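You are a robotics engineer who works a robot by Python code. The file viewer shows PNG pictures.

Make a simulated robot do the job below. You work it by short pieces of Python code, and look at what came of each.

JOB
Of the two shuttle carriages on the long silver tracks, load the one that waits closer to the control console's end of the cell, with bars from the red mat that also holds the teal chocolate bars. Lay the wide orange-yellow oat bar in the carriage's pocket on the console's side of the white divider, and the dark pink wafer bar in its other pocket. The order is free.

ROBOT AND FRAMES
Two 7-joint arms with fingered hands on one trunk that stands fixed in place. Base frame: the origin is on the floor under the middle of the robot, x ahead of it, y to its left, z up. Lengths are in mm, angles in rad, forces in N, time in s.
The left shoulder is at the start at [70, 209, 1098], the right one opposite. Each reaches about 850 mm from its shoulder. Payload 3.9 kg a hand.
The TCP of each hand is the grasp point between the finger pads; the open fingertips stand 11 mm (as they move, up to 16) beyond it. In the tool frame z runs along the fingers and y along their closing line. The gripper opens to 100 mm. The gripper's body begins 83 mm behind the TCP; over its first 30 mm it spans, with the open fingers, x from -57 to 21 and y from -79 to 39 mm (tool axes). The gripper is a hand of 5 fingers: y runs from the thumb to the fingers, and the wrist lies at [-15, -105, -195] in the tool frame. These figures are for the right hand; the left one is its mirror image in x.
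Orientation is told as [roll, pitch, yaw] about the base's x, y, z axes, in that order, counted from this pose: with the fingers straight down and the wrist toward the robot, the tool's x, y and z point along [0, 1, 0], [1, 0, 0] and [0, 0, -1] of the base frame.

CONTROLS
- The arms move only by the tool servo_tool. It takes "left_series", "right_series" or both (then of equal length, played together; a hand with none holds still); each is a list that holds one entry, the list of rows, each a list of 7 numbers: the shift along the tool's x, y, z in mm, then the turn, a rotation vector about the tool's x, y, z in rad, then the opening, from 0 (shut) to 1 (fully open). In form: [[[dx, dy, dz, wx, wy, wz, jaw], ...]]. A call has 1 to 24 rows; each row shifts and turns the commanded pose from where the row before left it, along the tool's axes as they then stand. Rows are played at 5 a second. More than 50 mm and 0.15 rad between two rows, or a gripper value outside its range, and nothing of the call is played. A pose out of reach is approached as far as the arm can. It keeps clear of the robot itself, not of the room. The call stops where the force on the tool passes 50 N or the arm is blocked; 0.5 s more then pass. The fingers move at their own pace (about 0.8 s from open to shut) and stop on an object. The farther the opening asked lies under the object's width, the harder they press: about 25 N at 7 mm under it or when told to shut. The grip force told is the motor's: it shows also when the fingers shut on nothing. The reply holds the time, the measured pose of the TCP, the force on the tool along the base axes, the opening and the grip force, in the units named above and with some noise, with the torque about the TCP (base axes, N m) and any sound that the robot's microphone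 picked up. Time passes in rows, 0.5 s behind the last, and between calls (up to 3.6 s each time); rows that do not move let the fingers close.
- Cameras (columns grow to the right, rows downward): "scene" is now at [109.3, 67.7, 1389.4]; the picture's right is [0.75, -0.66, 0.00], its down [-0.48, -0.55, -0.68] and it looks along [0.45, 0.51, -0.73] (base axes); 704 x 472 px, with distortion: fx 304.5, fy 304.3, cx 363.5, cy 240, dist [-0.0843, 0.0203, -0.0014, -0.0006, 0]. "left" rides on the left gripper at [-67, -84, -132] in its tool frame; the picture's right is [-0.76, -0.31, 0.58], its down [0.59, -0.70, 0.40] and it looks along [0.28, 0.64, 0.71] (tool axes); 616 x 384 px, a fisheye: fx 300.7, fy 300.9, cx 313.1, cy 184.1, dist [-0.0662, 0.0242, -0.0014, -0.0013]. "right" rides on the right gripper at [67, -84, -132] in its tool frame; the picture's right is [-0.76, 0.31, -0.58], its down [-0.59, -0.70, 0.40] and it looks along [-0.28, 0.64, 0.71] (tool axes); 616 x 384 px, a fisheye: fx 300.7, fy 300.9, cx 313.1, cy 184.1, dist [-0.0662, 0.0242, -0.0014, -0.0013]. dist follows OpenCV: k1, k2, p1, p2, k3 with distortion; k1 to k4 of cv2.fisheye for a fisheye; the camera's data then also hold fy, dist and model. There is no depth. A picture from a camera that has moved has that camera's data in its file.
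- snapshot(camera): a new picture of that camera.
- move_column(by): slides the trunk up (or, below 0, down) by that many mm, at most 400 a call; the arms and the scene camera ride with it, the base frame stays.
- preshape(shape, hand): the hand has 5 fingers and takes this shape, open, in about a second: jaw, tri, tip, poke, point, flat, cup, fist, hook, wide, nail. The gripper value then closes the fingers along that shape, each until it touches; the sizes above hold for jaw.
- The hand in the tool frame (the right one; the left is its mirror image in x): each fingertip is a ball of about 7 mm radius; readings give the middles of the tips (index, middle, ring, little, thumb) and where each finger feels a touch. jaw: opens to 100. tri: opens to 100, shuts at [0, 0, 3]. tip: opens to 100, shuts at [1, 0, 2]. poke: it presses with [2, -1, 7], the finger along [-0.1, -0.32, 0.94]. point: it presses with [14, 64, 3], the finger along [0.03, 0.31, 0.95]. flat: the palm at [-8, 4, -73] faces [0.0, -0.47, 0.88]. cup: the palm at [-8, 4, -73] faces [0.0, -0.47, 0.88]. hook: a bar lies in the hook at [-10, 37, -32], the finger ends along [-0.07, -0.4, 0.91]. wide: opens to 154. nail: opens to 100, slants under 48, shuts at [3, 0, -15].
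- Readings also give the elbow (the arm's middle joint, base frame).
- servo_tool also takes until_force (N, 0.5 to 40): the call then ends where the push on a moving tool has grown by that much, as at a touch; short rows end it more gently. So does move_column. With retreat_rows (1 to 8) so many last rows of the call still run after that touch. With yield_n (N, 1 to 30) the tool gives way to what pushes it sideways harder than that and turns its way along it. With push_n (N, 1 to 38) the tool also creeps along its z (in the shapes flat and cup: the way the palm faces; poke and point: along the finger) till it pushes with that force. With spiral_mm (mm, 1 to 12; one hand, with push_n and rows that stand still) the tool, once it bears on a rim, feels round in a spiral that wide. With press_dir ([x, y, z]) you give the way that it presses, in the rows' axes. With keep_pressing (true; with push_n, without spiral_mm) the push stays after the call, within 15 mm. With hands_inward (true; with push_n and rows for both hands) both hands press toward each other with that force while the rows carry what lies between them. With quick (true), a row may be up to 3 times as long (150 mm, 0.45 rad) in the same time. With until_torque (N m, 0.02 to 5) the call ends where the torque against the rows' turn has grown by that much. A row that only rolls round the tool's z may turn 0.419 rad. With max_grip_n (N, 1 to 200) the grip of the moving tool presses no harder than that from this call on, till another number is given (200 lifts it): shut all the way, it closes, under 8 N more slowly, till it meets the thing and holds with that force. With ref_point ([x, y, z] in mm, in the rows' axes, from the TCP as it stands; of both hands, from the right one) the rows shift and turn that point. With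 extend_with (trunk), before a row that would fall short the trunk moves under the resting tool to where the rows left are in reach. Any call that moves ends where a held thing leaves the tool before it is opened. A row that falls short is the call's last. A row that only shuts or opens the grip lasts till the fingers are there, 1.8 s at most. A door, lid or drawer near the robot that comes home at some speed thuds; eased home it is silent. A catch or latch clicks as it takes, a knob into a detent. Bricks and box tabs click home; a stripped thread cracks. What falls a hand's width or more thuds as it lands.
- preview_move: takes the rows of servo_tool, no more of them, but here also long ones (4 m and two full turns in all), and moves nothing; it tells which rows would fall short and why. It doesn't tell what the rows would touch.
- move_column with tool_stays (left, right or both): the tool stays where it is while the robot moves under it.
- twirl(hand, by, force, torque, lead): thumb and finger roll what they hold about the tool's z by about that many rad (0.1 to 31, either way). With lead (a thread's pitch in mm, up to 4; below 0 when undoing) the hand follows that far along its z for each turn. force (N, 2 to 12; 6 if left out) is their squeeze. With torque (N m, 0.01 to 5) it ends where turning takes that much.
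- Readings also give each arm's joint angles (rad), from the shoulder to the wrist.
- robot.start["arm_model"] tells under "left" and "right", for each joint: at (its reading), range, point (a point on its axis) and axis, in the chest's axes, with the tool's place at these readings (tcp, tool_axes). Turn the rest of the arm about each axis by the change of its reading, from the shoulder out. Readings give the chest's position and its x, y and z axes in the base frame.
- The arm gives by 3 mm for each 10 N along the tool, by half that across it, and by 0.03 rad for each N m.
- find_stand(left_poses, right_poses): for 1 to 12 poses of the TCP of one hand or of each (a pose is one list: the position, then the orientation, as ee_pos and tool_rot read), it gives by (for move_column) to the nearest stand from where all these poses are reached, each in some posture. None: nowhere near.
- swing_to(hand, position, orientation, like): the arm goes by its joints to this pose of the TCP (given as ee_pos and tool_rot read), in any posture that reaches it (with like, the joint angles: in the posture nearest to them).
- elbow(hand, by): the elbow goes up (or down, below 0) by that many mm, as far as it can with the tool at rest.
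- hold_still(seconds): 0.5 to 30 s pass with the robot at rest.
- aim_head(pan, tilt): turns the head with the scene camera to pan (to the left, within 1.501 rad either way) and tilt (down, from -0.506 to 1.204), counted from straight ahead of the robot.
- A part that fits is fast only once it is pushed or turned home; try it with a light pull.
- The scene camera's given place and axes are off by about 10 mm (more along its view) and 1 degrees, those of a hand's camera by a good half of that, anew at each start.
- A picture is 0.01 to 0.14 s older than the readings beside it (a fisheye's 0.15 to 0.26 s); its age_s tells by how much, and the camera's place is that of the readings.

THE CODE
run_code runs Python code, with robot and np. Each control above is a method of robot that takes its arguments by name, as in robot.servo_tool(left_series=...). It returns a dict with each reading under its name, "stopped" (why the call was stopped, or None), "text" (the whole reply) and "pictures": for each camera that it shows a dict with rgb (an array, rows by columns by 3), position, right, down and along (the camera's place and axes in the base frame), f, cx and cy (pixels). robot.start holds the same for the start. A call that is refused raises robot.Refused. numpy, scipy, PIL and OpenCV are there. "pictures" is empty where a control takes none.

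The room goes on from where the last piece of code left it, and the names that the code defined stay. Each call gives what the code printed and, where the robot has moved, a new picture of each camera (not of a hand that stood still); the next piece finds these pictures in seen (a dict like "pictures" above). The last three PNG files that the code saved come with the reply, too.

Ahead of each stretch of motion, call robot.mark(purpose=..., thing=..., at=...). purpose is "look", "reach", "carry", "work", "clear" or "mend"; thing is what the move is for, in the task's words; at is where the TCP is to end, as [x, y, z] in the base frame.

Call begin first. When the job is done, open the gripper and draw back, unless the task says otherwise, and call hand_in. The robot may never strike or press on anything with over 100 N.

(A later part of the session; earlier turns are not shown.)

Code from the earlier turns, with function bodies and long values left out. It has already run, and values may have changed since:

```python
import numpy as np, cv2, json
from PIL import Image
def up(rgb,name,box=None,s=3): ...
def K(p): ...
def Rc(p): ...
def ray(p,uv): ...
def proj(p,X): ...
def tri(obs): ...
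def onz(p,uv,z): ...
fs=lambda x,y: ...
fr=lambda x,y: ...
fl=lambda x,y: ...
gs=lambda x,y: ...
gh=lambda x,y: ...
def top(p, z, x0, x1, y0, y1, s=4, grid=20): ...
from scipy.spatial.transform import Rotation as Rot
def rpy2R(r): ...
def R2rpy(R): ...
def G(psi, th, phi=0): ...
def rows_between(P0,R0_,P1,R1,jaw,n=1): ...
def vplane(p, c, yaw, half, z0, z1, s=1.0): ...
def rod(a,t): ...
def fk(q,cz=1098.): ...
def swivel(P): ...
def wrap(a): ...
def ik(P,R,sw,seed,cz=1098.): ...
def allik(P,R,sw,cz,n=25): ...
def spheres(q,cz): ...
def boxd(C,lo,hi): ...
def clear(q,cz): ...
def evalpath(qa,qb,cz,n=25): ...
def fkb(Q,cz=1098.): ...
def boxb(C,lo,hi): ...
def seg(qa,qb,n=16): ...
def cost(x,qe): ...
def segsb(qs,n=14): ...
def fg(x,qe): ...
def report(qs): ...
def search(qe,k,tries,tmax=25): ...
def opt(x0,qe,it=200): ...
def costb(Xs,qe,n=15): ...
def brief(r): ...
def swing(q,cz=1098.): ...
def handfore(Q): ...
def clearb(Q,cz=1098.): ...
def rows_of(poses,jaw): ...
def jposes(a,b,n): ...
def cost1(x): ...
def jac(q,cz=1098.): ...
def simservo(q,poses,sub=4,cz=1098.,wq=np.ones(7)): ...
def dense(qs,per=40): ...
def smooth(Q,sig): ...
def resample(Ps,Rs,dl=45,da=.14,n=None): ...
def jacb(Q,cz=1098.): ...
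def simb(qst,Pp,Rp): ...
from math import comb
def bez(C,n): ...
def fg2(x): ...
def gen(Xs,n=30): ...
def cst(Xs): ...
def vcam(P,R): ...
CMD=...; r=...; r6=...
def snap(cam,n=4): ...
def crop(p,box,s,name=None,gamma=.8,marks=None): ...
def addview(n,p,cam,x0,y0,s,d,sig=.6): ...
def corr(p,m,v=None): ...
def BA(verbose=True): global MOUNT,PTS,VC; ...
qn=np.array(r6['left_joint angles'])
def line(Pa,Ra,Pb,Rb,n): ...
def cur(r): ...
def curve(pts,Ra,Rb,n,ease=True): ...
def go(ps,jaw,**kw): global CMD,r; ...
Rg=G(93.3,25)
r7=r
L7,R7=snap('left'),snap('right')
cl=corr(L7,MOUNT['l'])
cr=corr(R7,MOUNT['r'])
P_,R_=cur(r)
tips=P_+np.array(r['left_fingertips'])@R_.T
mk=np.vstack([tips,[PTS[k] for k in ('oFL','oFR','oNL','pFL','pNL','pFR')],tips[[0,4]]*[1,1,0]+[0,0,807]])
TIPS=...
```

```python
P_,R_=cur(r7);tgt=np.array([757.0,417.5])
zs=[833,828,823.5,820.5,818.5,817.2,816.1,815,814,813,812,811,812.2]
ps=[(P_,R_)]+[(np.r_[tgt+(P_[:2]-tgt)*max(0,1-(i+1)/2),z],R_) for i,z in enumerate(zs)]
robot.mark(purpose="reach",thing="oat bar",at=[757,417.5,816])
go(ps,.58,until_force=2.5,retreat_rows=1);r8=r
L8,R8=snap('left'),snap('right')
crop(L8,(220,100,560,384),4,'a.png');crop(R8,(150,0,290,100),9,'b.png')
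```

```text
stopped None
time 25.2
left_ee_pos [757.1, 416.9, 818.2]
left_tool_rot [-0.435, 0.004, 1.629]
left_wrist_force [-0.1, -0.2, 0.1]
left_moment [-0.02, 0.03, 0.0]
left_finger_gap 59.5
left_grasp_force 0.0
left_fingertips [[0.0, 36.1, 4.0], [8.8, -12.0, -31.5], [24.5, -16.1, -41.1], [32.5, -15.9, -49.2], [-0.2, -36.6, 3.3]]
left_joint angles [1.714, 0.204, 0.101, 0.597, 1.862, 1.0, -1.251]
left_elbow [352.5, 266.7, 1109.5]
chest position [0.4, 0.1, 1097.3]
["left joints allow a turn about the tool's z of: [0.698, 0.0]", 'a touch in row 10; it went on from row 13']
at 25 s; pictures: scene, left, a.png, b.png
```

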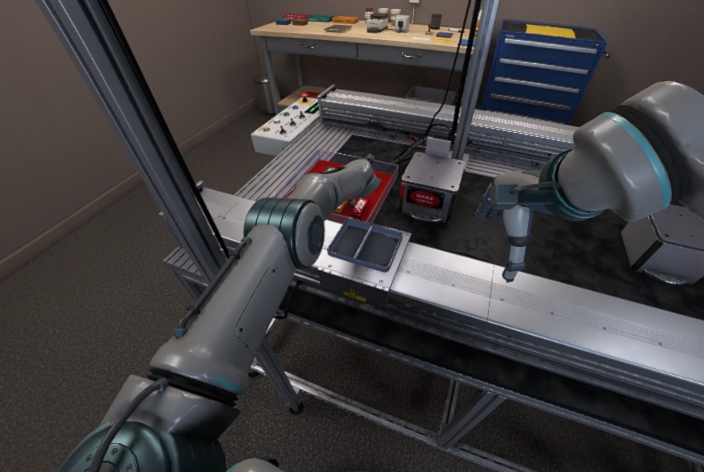

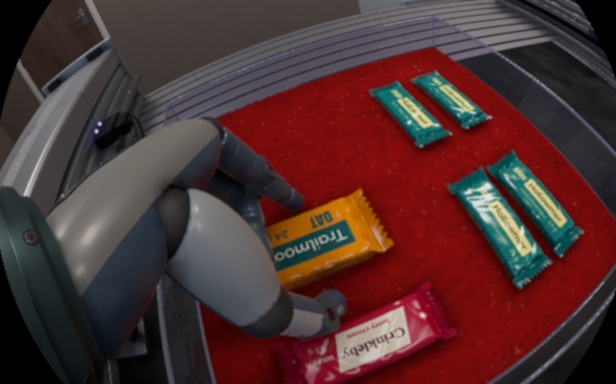

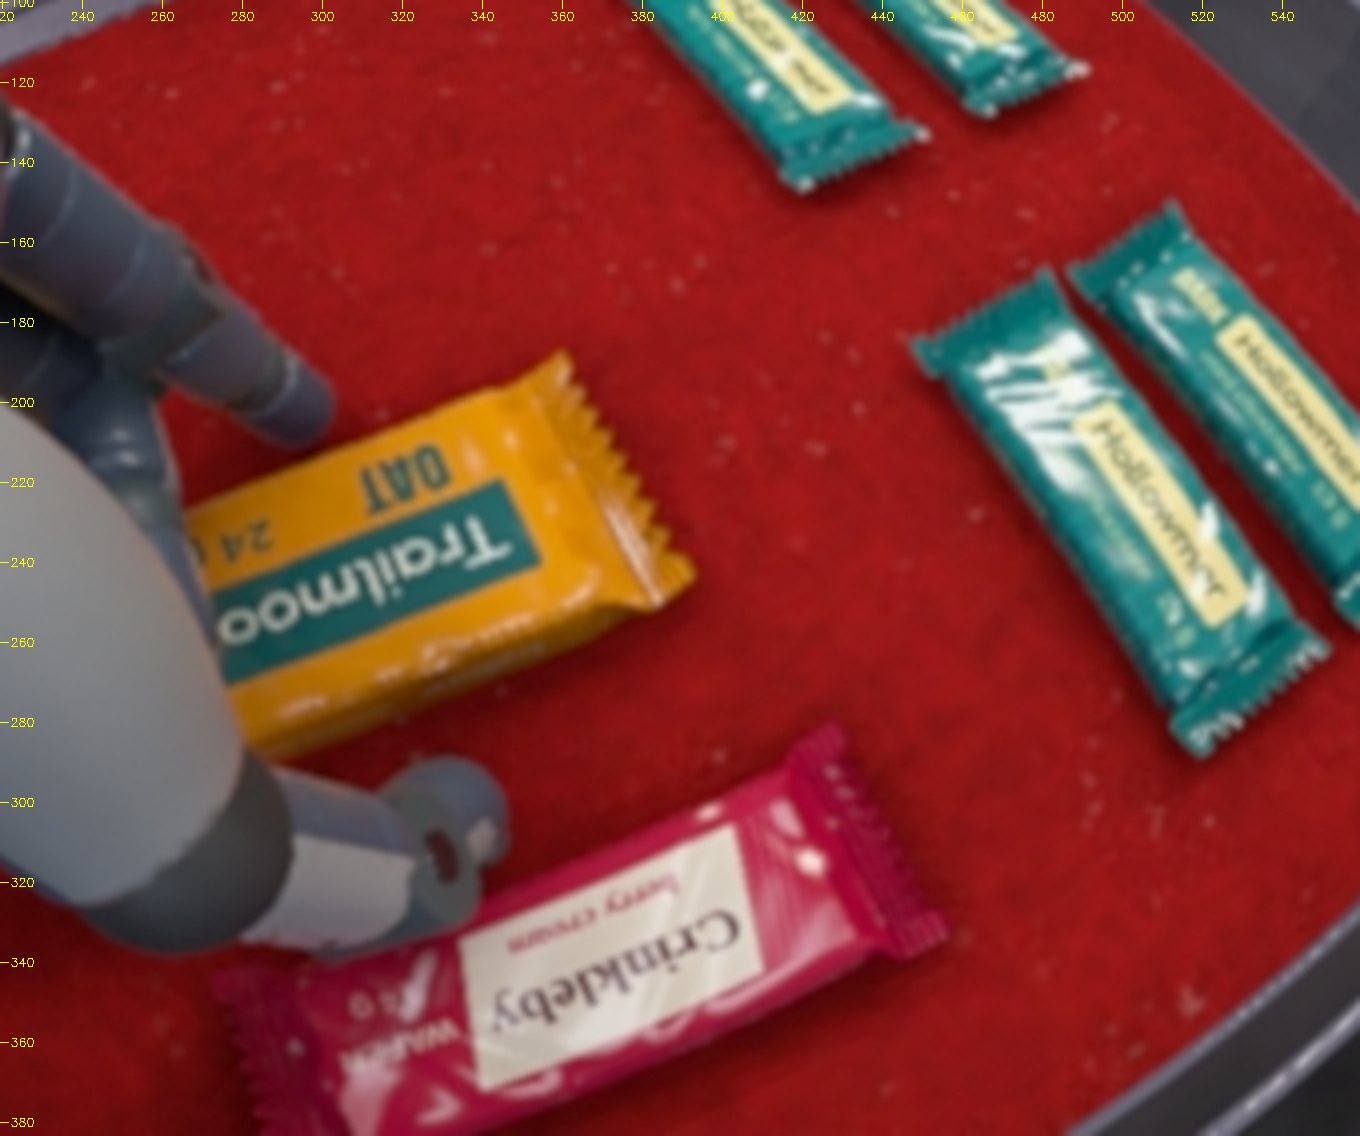

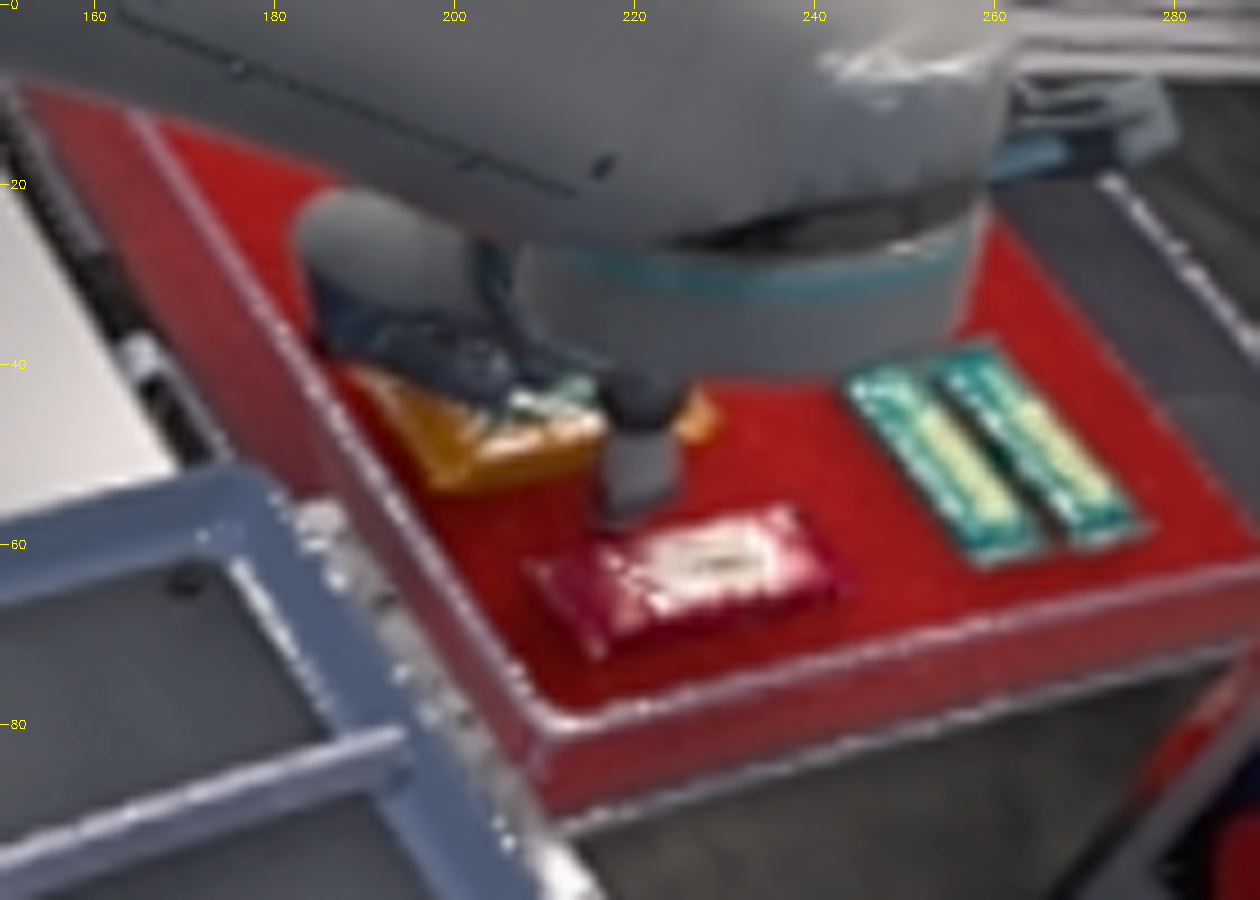

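```python
P_,R_=cur(r8)
robot.mark(purpose="reach",thing="oat bar",at=[757,417,818])
go([(P_,R_),(P_+[0,.3,-.4],R_),(P_+[0,.3,-.4],R_)],[.4,0.],max_grip_n=9);r9=r
L9=snap('left');crop(L9,(220,100,560,384),4,'a.png')
```

```text
stopped None
time 27.1
left_ee_pos [757.8, 416.9, 817.5]
left_tool_rot [-0.435, 0.004, 1.629]
left_wrist_force [-0.3, 0.1, -0.5]
left_moment [0.01, 0.0, 0.0]
left_finger_gap 37.0
left_grasp_force 8.6
left_fingertips [[0.0, 23.5, 4.7], [9.0, -13.6, -38.5], [22.9, -17.6, -47.6], [32.8, -17.6, -55.5], [0.1, -26.9, 3.0]]
left_joint angles [1.709, 0.202, 0.103, 0.59, 1.862, 1.002, -1.253]
left_elbow [355.8, 266.9, 1105.6]
chest position [0.4, 0.1, 1097.3]
['left_touch: [[-0.4, 19.2, 4.5], -, -, -, [0.2, -21.1, 2.8]]', "left joints allow a turn about the tool's z of: [0.698, 0.0]"]
at 27 s; pictures: scene, left, a.png
```

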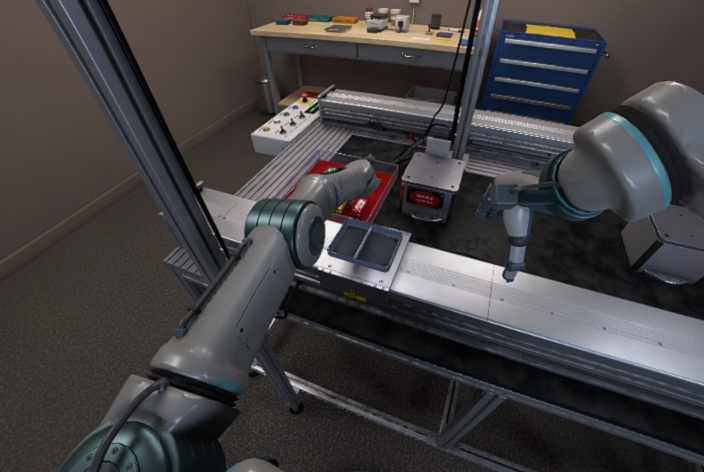

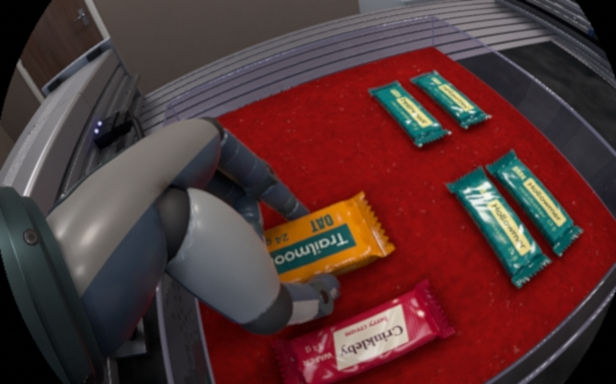

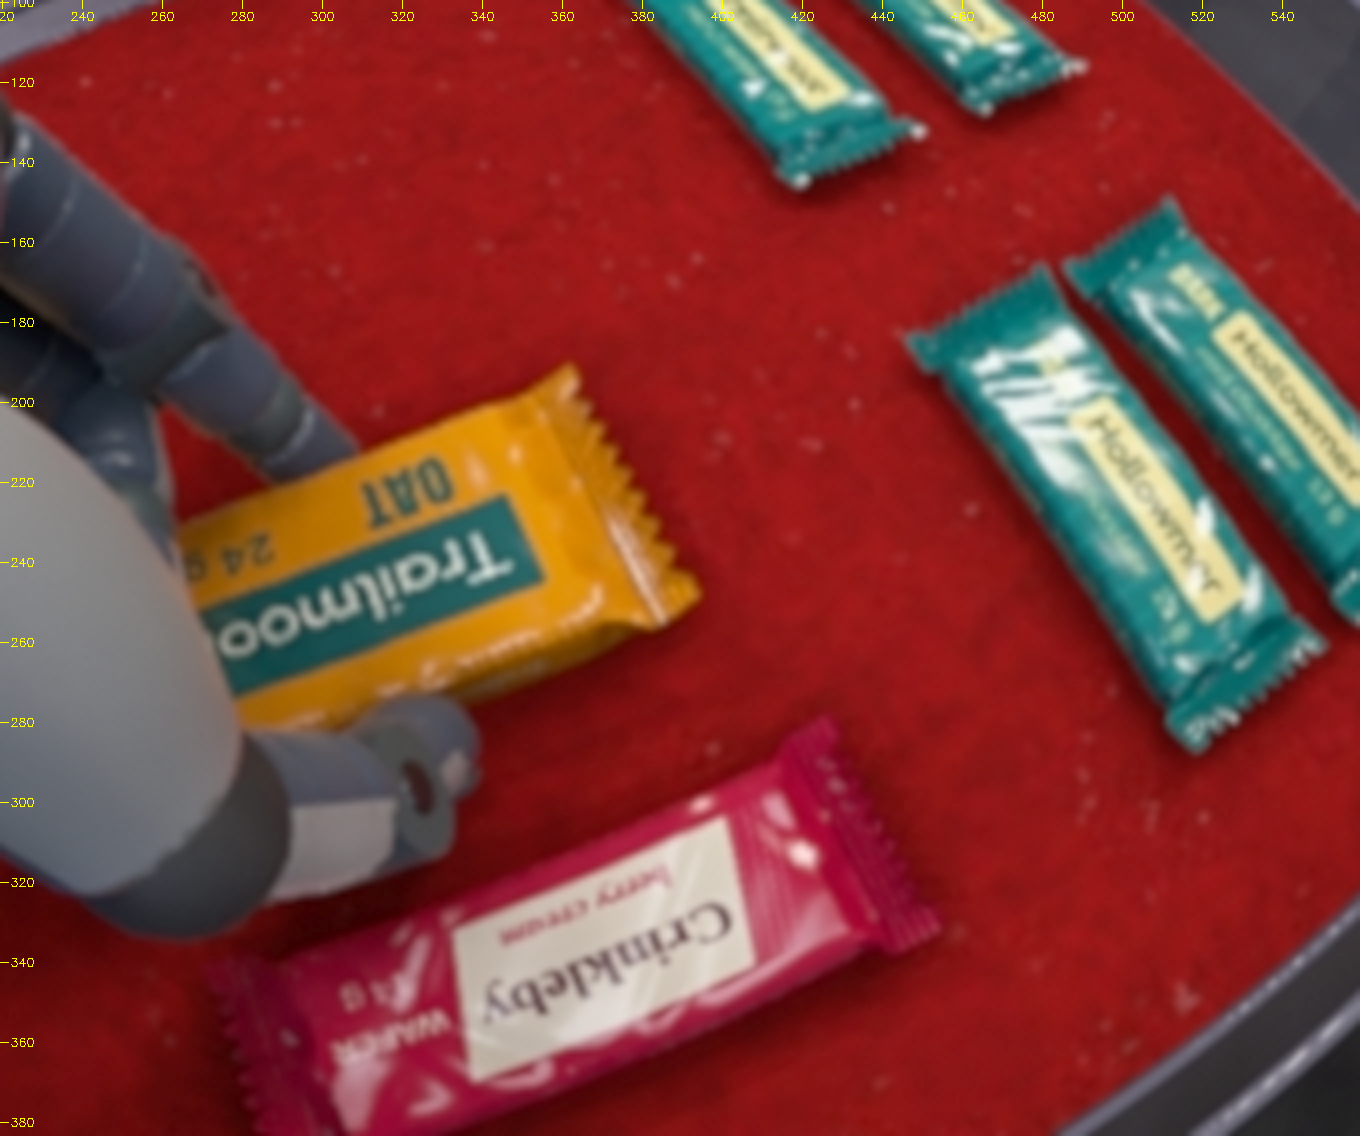

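```python
P_,R_=cur(r9);qn=np.array(r9['left_joint angles'])
GRIP_O=(P_.copy(),R_.copy())
Pt=np.array([536.,259.5,962.])
ps=curve([P_,P_+[0,0,120],[725,385,1005],[545,266,1030],Pt],R_,G(93.5,25),16)
Qs,er=simservo(qn,ps);c,p,P=clearb(Qs)
for i in range(len(Qs)): print(i,Qs[i].round(2),c[i].round(),'tcp',p[i].round(),'el',P[i,3].round(),round(np.degrees(swivel(P[i]))))
print(np.linalg.norm(np.array(rows_of(ps,0))[:,:3],axis=1).max(),robot.preview_move(left_series=[rows_of(ps,0)])['text'].split('\n')[0])
```

```text
0 [ 1.71  0.2   0.1   0.59  1.86  1.   -1.25] [ 79. 310. 223.  19. 156. 255. 473. 106.] tcp [759. 416. 817.] el [ 355.  263. 1108.] 8
1 [ 1.77  0.21  0.1   0.64  1.86  1.01 -1.26] [ 77. 300. 222.  35. 151. 255. 473. 106.] tcp [758. 417. 834.] el [ 354.  265. 1124.] 8
2 [ 1.83  0.21  0.09  0.7   1.85  1.02 -1.26] [ 76. 290. 220.  52. 145. 255. 472. 106.] tcp [756. 416. 855.] el [ 352.  265. 1142.] 8
3 [ 1.9   0.21  0.08  0.77  1.85  1.03 -1.27] [ 76. 276. 217.  67. 139. 255. 466. 106.] tcp [753. 413. 877.] el [ 348.  265. 1162.] 8
4 [ 1.99  0.2   0.07  0.85  1.84  1.04 -1.26] [ 76. 260. 210.  80. 133. 254. 442. 106.] tcp [747. 408. 900.] el [ 341.  265. 1186.] 9
5 [ 2.09  0.2   0.06  0.96  1.83  1.05 -1.24] [ 77. 241. 201.  84. 129. 254. 416. 106.] tcp [737. 400. 924.] el [ 332.  263. 1212.] 9
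6 [ 2.19  0.18  0.05  1.08  1.82  1.06 -1.2 ] [ 81. 218. 187.  85. 127. 253. 388. 106.] tcp [722. 389. 946.] el [ 319.  259. 1240.] 8
7 [ 2.31  0.16  0.04  1.23  1.81  1.06 -1.16] [ 88. 193. 172.  87. 127. 253. 361. 106.] tcp [703. 375. 965.] el [ 302.  253. 1267.] 8
8 [ 2.42  0.14  0.04  1.37  1.8   1.06 -1.1 ] [ 99. 167. 157.  77. 127. 253. 335. 106.] tcp [678. 357. 980.] el [ 282.  246. 1293.] 7
9 [ 2.53  0.11  0.04  1.52  1.79  1.06 -1.04] [113. 141. 142.  62. 116. 252. 313. 106.] tcp [651. 338. 991.] el [ 261.  237. 1315.] 6
10 [ 2.62  0.08  0.06  1.66  1.79  1.06 -0.98] [129. 117. 129.  51. 102. 252. 295. 106.] tcp [623. 319. 997.] el [ 239.  228. 1333.] 5
11 [ 2.7   0.05  0.08  1.77  1.79  1.06 -0.92] [145.  96. 119.  48.  89. 251. 282. 106.] tcp [597. 301. 998.] el [ 221.  219. 1346.] 5
12 [ 2.76  0.02  0.11  1.87  1.79  1.06 -0.86] [158.  80. 111.  45.  75. 247. 274. 106.] tcp [574. 285. 995.] el [ 206.  212. 1354.] 4
13 [ 2.79  0.    0.13  1.94  1.79  1.05 -0.8 ] [168.  69. 105.  38.  64. 242. 269. 106.] tcp [557. 274. 989.] el [ 197.  205. 1359.] 3
14 [ 2.81 -0.01  0.15  1.99  1.78  1.04 -0.75] [169.  63. 101.  30.  56. 238. 268. 106.] tcp [545. 266. 981.] el [ 194.  201. 1360.] 2
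15 [ 2.8  -0.02  0.16  2.02  1.78  1.02 -0.7 ] [168.  60.  99.  20.  53. 236. 268. 106.] tcp [539. 261. 971.] el [ 195.  197. 1360.] 2
16 [ 2.79 -0.03  0.16  2.03  1.77  1.01 -0.67] [167.  61.  98.  11.  52. 235. 270. 106.] tcp [536. 260. 962.] el [ 199.  194. 1358.] 1
34.97572638314156 every row is in reach
at 27 s; pictures: scene
```

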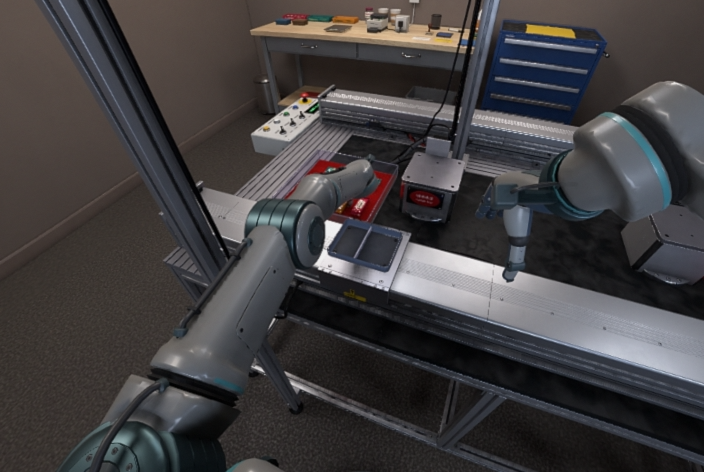

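```python
robot.mark(purpose="carry",thing="oat bar",at=[536,259.5,942])
go(ps,0.);r10=r
L10,R10,S10=snap('left'),snap('right'),snap('scene')
crop(L10,(220,100,560,384),4,'a.png');crop(R10,(90,30,250,170),8,'b.png')
```

```text
stopped None
time 30.8
left_ee_pos [533.6, 259.0, 959.6]
left_tool_rot [-0.435, 0.002, 1.629]
left_wrist_force [-0.5, 0.4, -0.4]
left_moment [-0.01, -0.01, 0.02]
left_finger_gap 35.7
left_grasp_force 9.1
left_fingertips [[0.0, 23.5, 4.7], [7.9, -15.4, -49.0], [22.8, -20.1, -54.6], [31.9, -16.7, -63.5], [0.2, -26.0, 2.5]]
left_joint angles [2.787, -0.04, 0.157, 2.04, 1.77, 0.995, -0.656]
left_elbow [196.4, 193.2, 1356.7]
chest position [0.6, 0.3, 1096.8]
['left_touch: [[0.4, 19.4, 3.8], -, -, -, [0.2, -21.0, 2.6]]', "left joints allow a turn about the tool's z of: [2.269, -3.316]"]
at 31 s; pictures: scene, left, a.png, b.png
```

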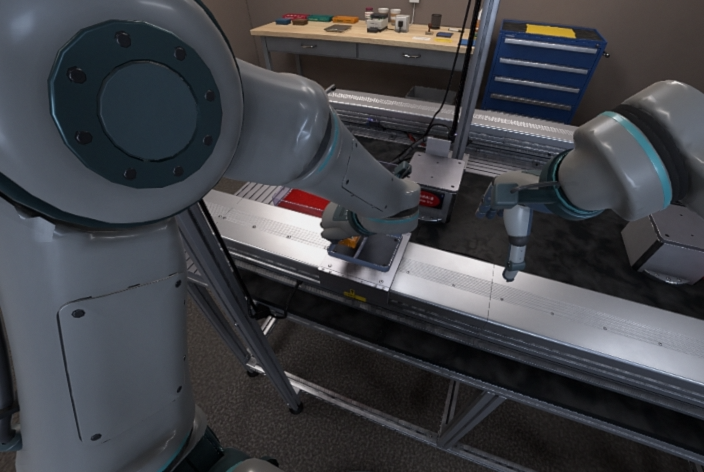

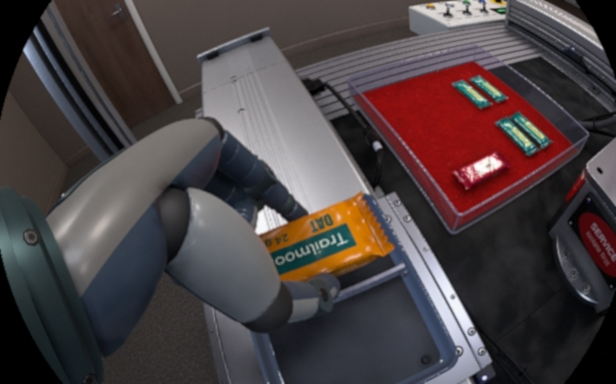

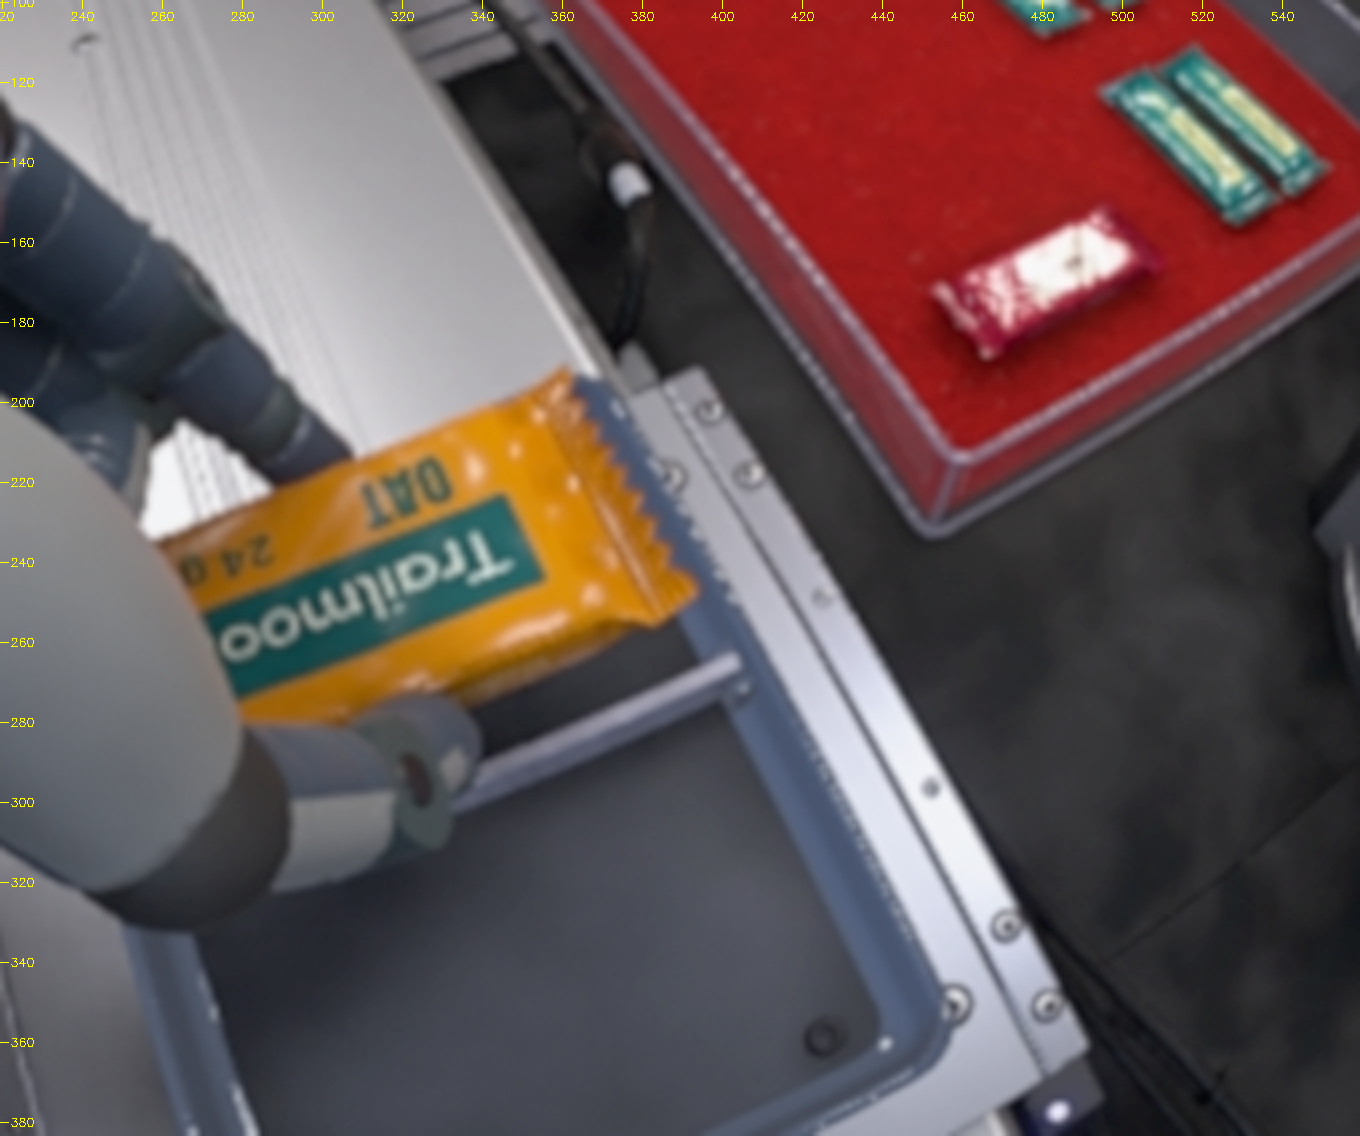

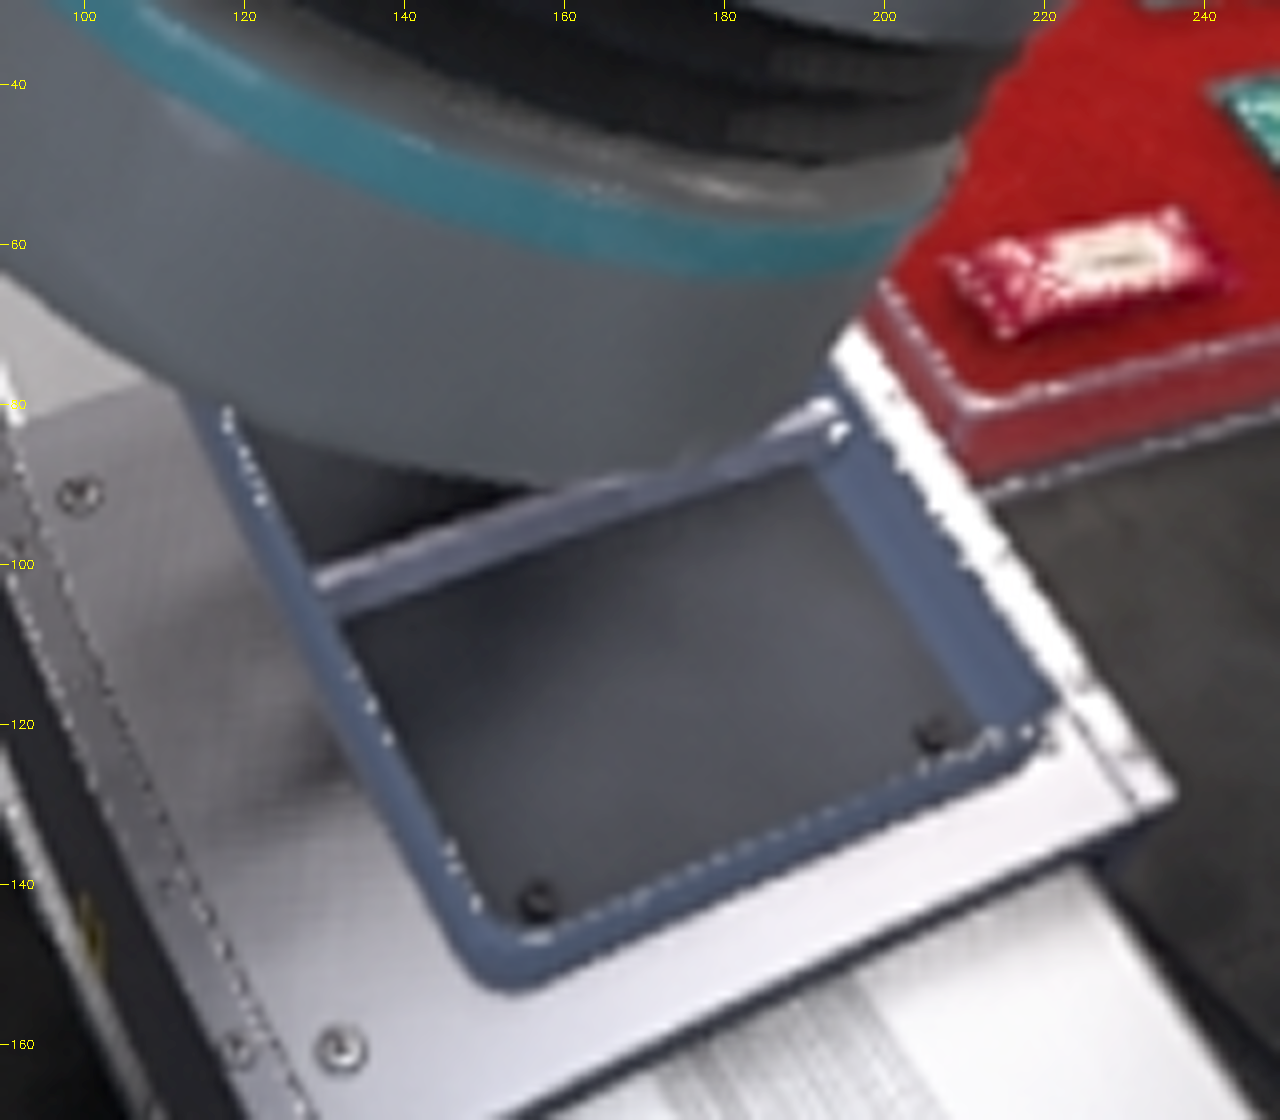

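```python
print(proj(corr(L10,MOUNT['l']),[PTS['tr1'],PTS['tr2'],PTS['sFR'],PTS['divF']]).round(1),(220+84/4-.5,100+42/4-.5))
addview('L10',L10,'l',220,100,4,dict(sFR=(823,1039),divF=(738,660),topNR=(958,460),pNL=(932,288),pNR=(988,360),pFL=(1108,206),pFR=(1163,262),t3NL=(1100,92),t3NR=(1238,226),t4FR=(1331,167),t4FL=(1194,47)))
BA(False)
for k in ('sNL','sFL','sFR','sNR','divF','divN','pFL','pFR','pNL','pNR'): print(k,PTS[k].round(1))
ctr=np.mean([PTS[k] for k in ('sNL','sFL','sFR','sNR')],0);ex=(PTS['sFL']-PTS['sNL']+PTS['sFR']-PTS['sNR']);ey=(PTS['sFL']-PTS['sFR']+PTS['sNL']-PTS['sNR'])
print(ctr,np.degrees(np.arctan2(ex[1],ex[0])),np.degrees(np.arctan2(-ey[0],ey[1])))
# held bar: far corners, at their height above the TCP as gripped
c9=corr(L9,MOUNT['l']);f=lambda X,Y:(220+X/4-.5,100+Y/4-.5)
for nm,uv,z in (('FL',(573,365),814),('FR',(702,594),815),('olFL',(507,493),818.5),('olFR',(546,580),818.5)):
    print(nm,(onz(c9,f(*uv),z)-GRIP_O[0]).round(1))
Image.fromarray(np.hstack([top(VC[n],z,470,610,150,310,3.3,20) for n,z in (('L10',918.5),('L5',918.5),('R6',918.5))])).save('a.png')
Image.fromarray(np.hstack([top(VC[n],z,470,610,150,310,3.3,20) for n,z in (('L10',936),('L5',936),('R6',936))])).save('b.png')
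```

```text
[[254.6 158. ]
 [241.6 110.8]
 [427.9 360.4]
 [407.5 266.2]] (240.5, 110.0)
{'l': [2.2, -0.9, 0.3, 0.34, 0.43, 0.0], 'r': [0.4, -1.3, 12.8, 0.32, 0.17, 0.18], 's': [-3.0, -3.9, -4.7, -0.08, 0.43, 0.97]}
L6 0.5 [('plFR', [-0.5, -1.9])]
L5 0.54 [('pFL', [1.9, -0.1]), ('pFR', [0.3, 2.1])]
R6 0.42 []
L4 0.6 [('t2FL', [-2.0, -0.2])]
S6 0.49 [('matFR', [2.8, 0.4])]
L0 0.41 []
L7 0.35 []
L10 0.39 []
tips [array([-1.1, -1.6]), array([-2.8,  0.4]), array([ 0.2, -0.4]), array([-1.2, -1.2])]
sNL [495.9 280.5 921.1]
sFL [571.8 285.3 921.2]
sFR [577.3 175.3 920.7]
sNR [502.2 170.5 921.1]
divF [586.3 237.1 930.5]
divN [486.8 230.6 930.5]
pFL [812.9 372.6 809.6]
pFR [813.9 339.1 810.8]
pNL [725.9 366.7 811.4]
pNR [727.8 334.  812.2]
[536.78941718 227.91086297 921.0031531 ] 3.6135896358835806 3.091004002187617
FL [41.8 23.8 -3.5]
FR [ 44.3 -20.6  -2.5]
olFL [24.2  3.3  1. ]
olFR [ 24.8 -11.8   1. ]
at 31 s; pictures: a.png, b.png
```

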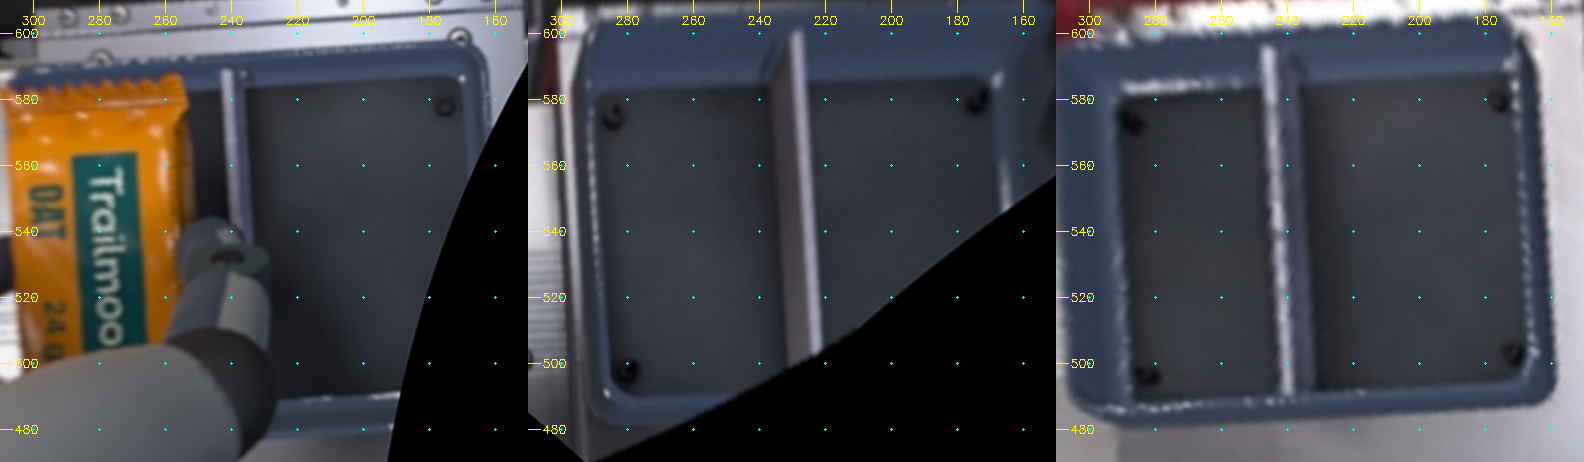

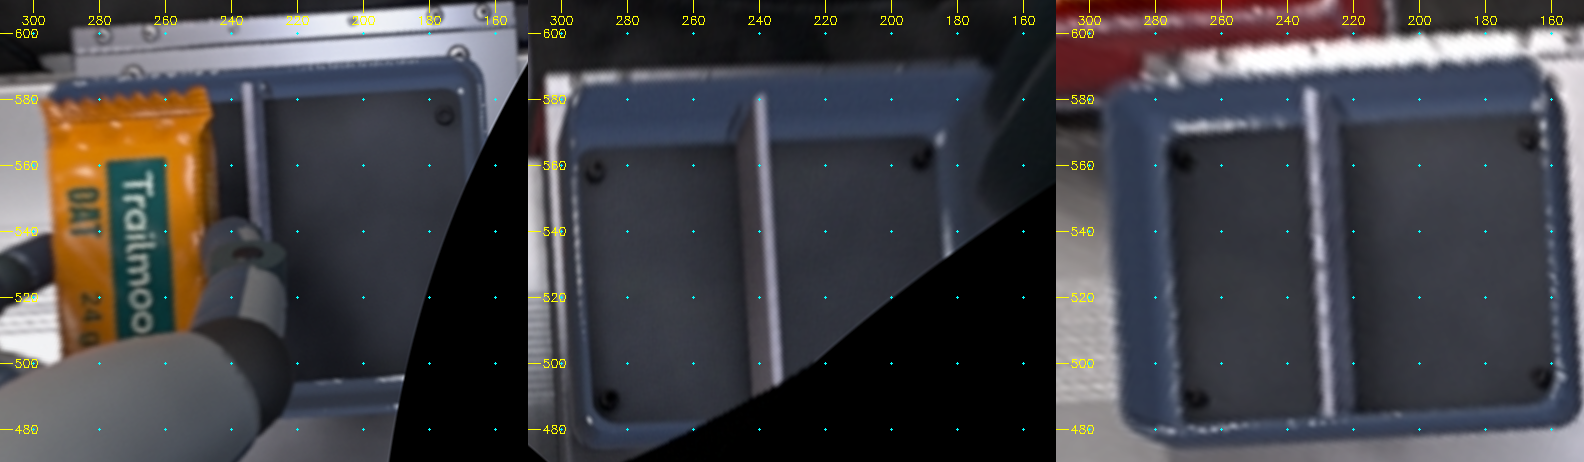

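```python
P_,R_=cur(r10);tgt=np.array([534.8,261.3])
Rt=Rot.from_rotvec(np.radians(4)*np.array([np.cos(.06),np.sin(.06),0])).as_matrix()@R_
zs=[955.5,951.5,948,945.8,944.5,943.4,942.4,941.4,940.4,939.4,938.4,939.4]
rv=Rot.from_matrix(R_.T@Rt).as_rotvec()
ps=[(P_,R_)]+[(np.r_[tgt+(P_[:2]-tgt)*max(0,1-(i+1)/2),z],R_@Rot.from_rotvec(rv*min(1,(i+1)/3)).as_matrix()) for i,z in enumerate(zs)]
robot.mark(purpose="carry",thing="oat bar",at=[534.8,261.3,942])
go(ps,0.,until_force=2.0,retreat_rows=1);r11=r
L11=snap('left');crop(L11,(220,100,560,384),4,'a.png')
c11=corr(L11,MOUNT['l'])
Image.fromarray(np.hstack([top(c11,z,470,610,150,310,4,20) for z in (930.5,940)])).save('b.png')
```

```text
stopped None
time 33.0
left_ee_pos [535.1, 261.8, 948.5]
left_tool_rot [-0.437, -0.074, 1.628]
left_wrist_force [0.1, -0.2, 0.2]
left_moment [0.0, 0.02, 0.03]
left_finger_gap 35.7
left_grasp_force 8.7
left_fingertips [[0.0, 23.5, 4.7], [7.9, -15.4, -49.0], [22.8, -20.1, -54.6], [31.9, -16.7, -63.5], [0.2, -26.6, 3.4]]
left_joint angles [2.738, -0.105, 0.152, 2.032, 1.73, 1.007, -0.604]
left_elbow [209.2, 174.4, 1349.1]
chest position [0.4, 0.1, 1096.8]
['left_touch: [[-0.3, 18.8, 3.9], -, -, -, [-0.2, -21.3, 2.6]]', "left joints allow a turn about the tool's z of: [2.269, -3.491]", 'a touch in row 6; it went on from row 12']
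at 33 s; pictures: scene, left, a.png, b.png
```

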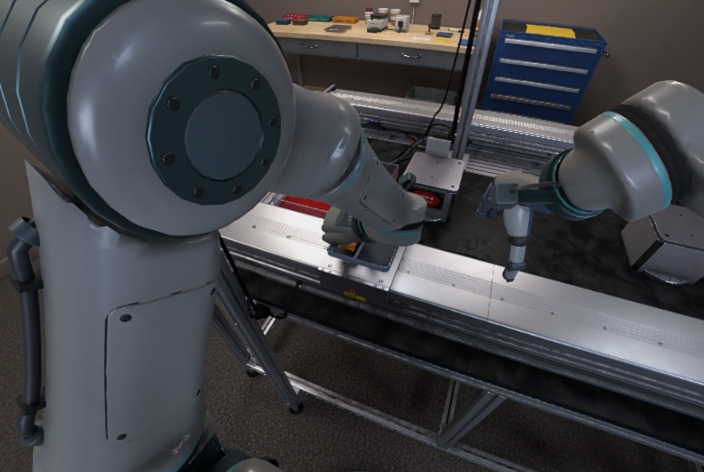

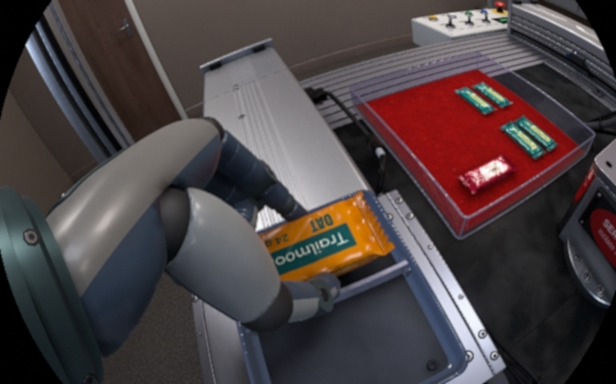

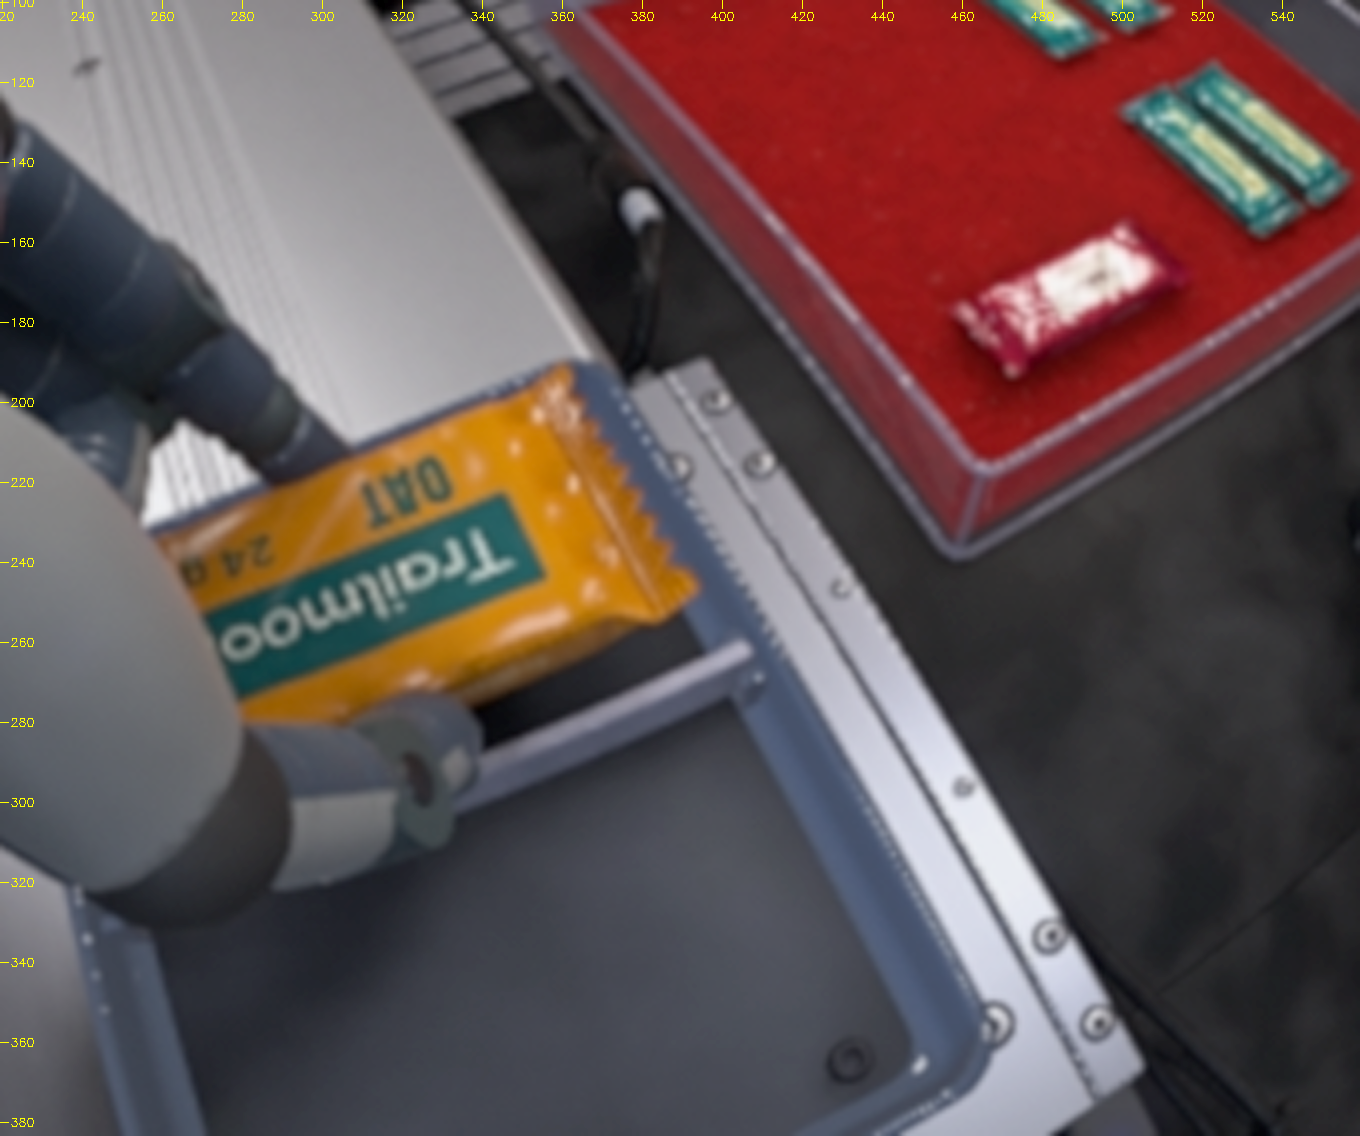

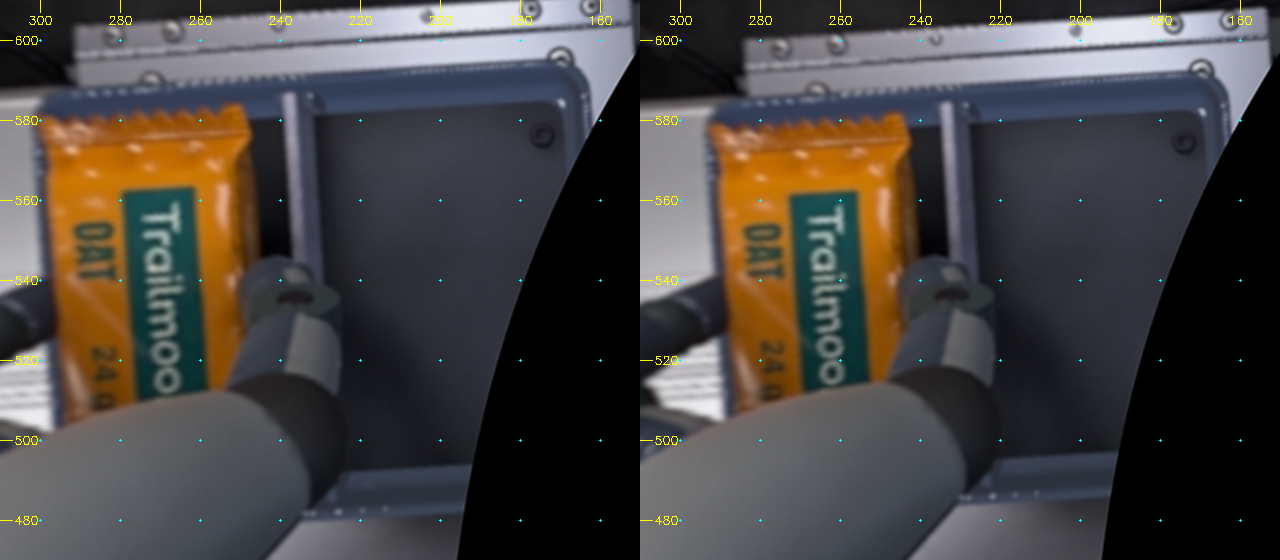

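```python
S11,R11=snap('scene',6),snap('right')
cs=corr(S11,MOUNT['s']);cr=corr(R11,MOUNT['r']);P_,R_=cur(r11)
def held(d,G0=GRIP_O): return P_+R_@G0[1].T@np.array(d,float)
u=np.array([np.cos(.058),np.sin(.058),0]);v=np.array([-u[1],u[0],0])
cor=[held(np.array([0,-1,-4])+a*44*u+b*22*v) for a in(1,-1) for b in (1,-1)];print(np.round(cor,1))
tips=P_+np.array(r11['left_fingertips'])@R_.T;print(tips.round(1))
rim=[ctr*[1,1,0]+[0,0,934]+a*54.3*u+b*v for a in (-1,) for b in (-60,-30,0,30,60)]
crop(S11,(310,205,410,280),13,'a.png',gamma=.6,marks=proj(cs,cor+rim+[tips[4]]));crop(R11,(90,40,250,170),8,'b.png',marks=proj(cr,cor+rim))
```

```text
[[577.8 285.5 946.2]
 [580.3 241.7 942.8]
 [489.9 280.5 946.1]
 [492.4 236.7 942.6]]
[[535.7 285.6 946. ]
 [508.3 241.8 988.3]
 [492.7 236.3 986.7]
 [480.6 238.7 991.2]
 [537.9 235.6 943.4]]
at 33 s; pictures: a.png, b.png
```

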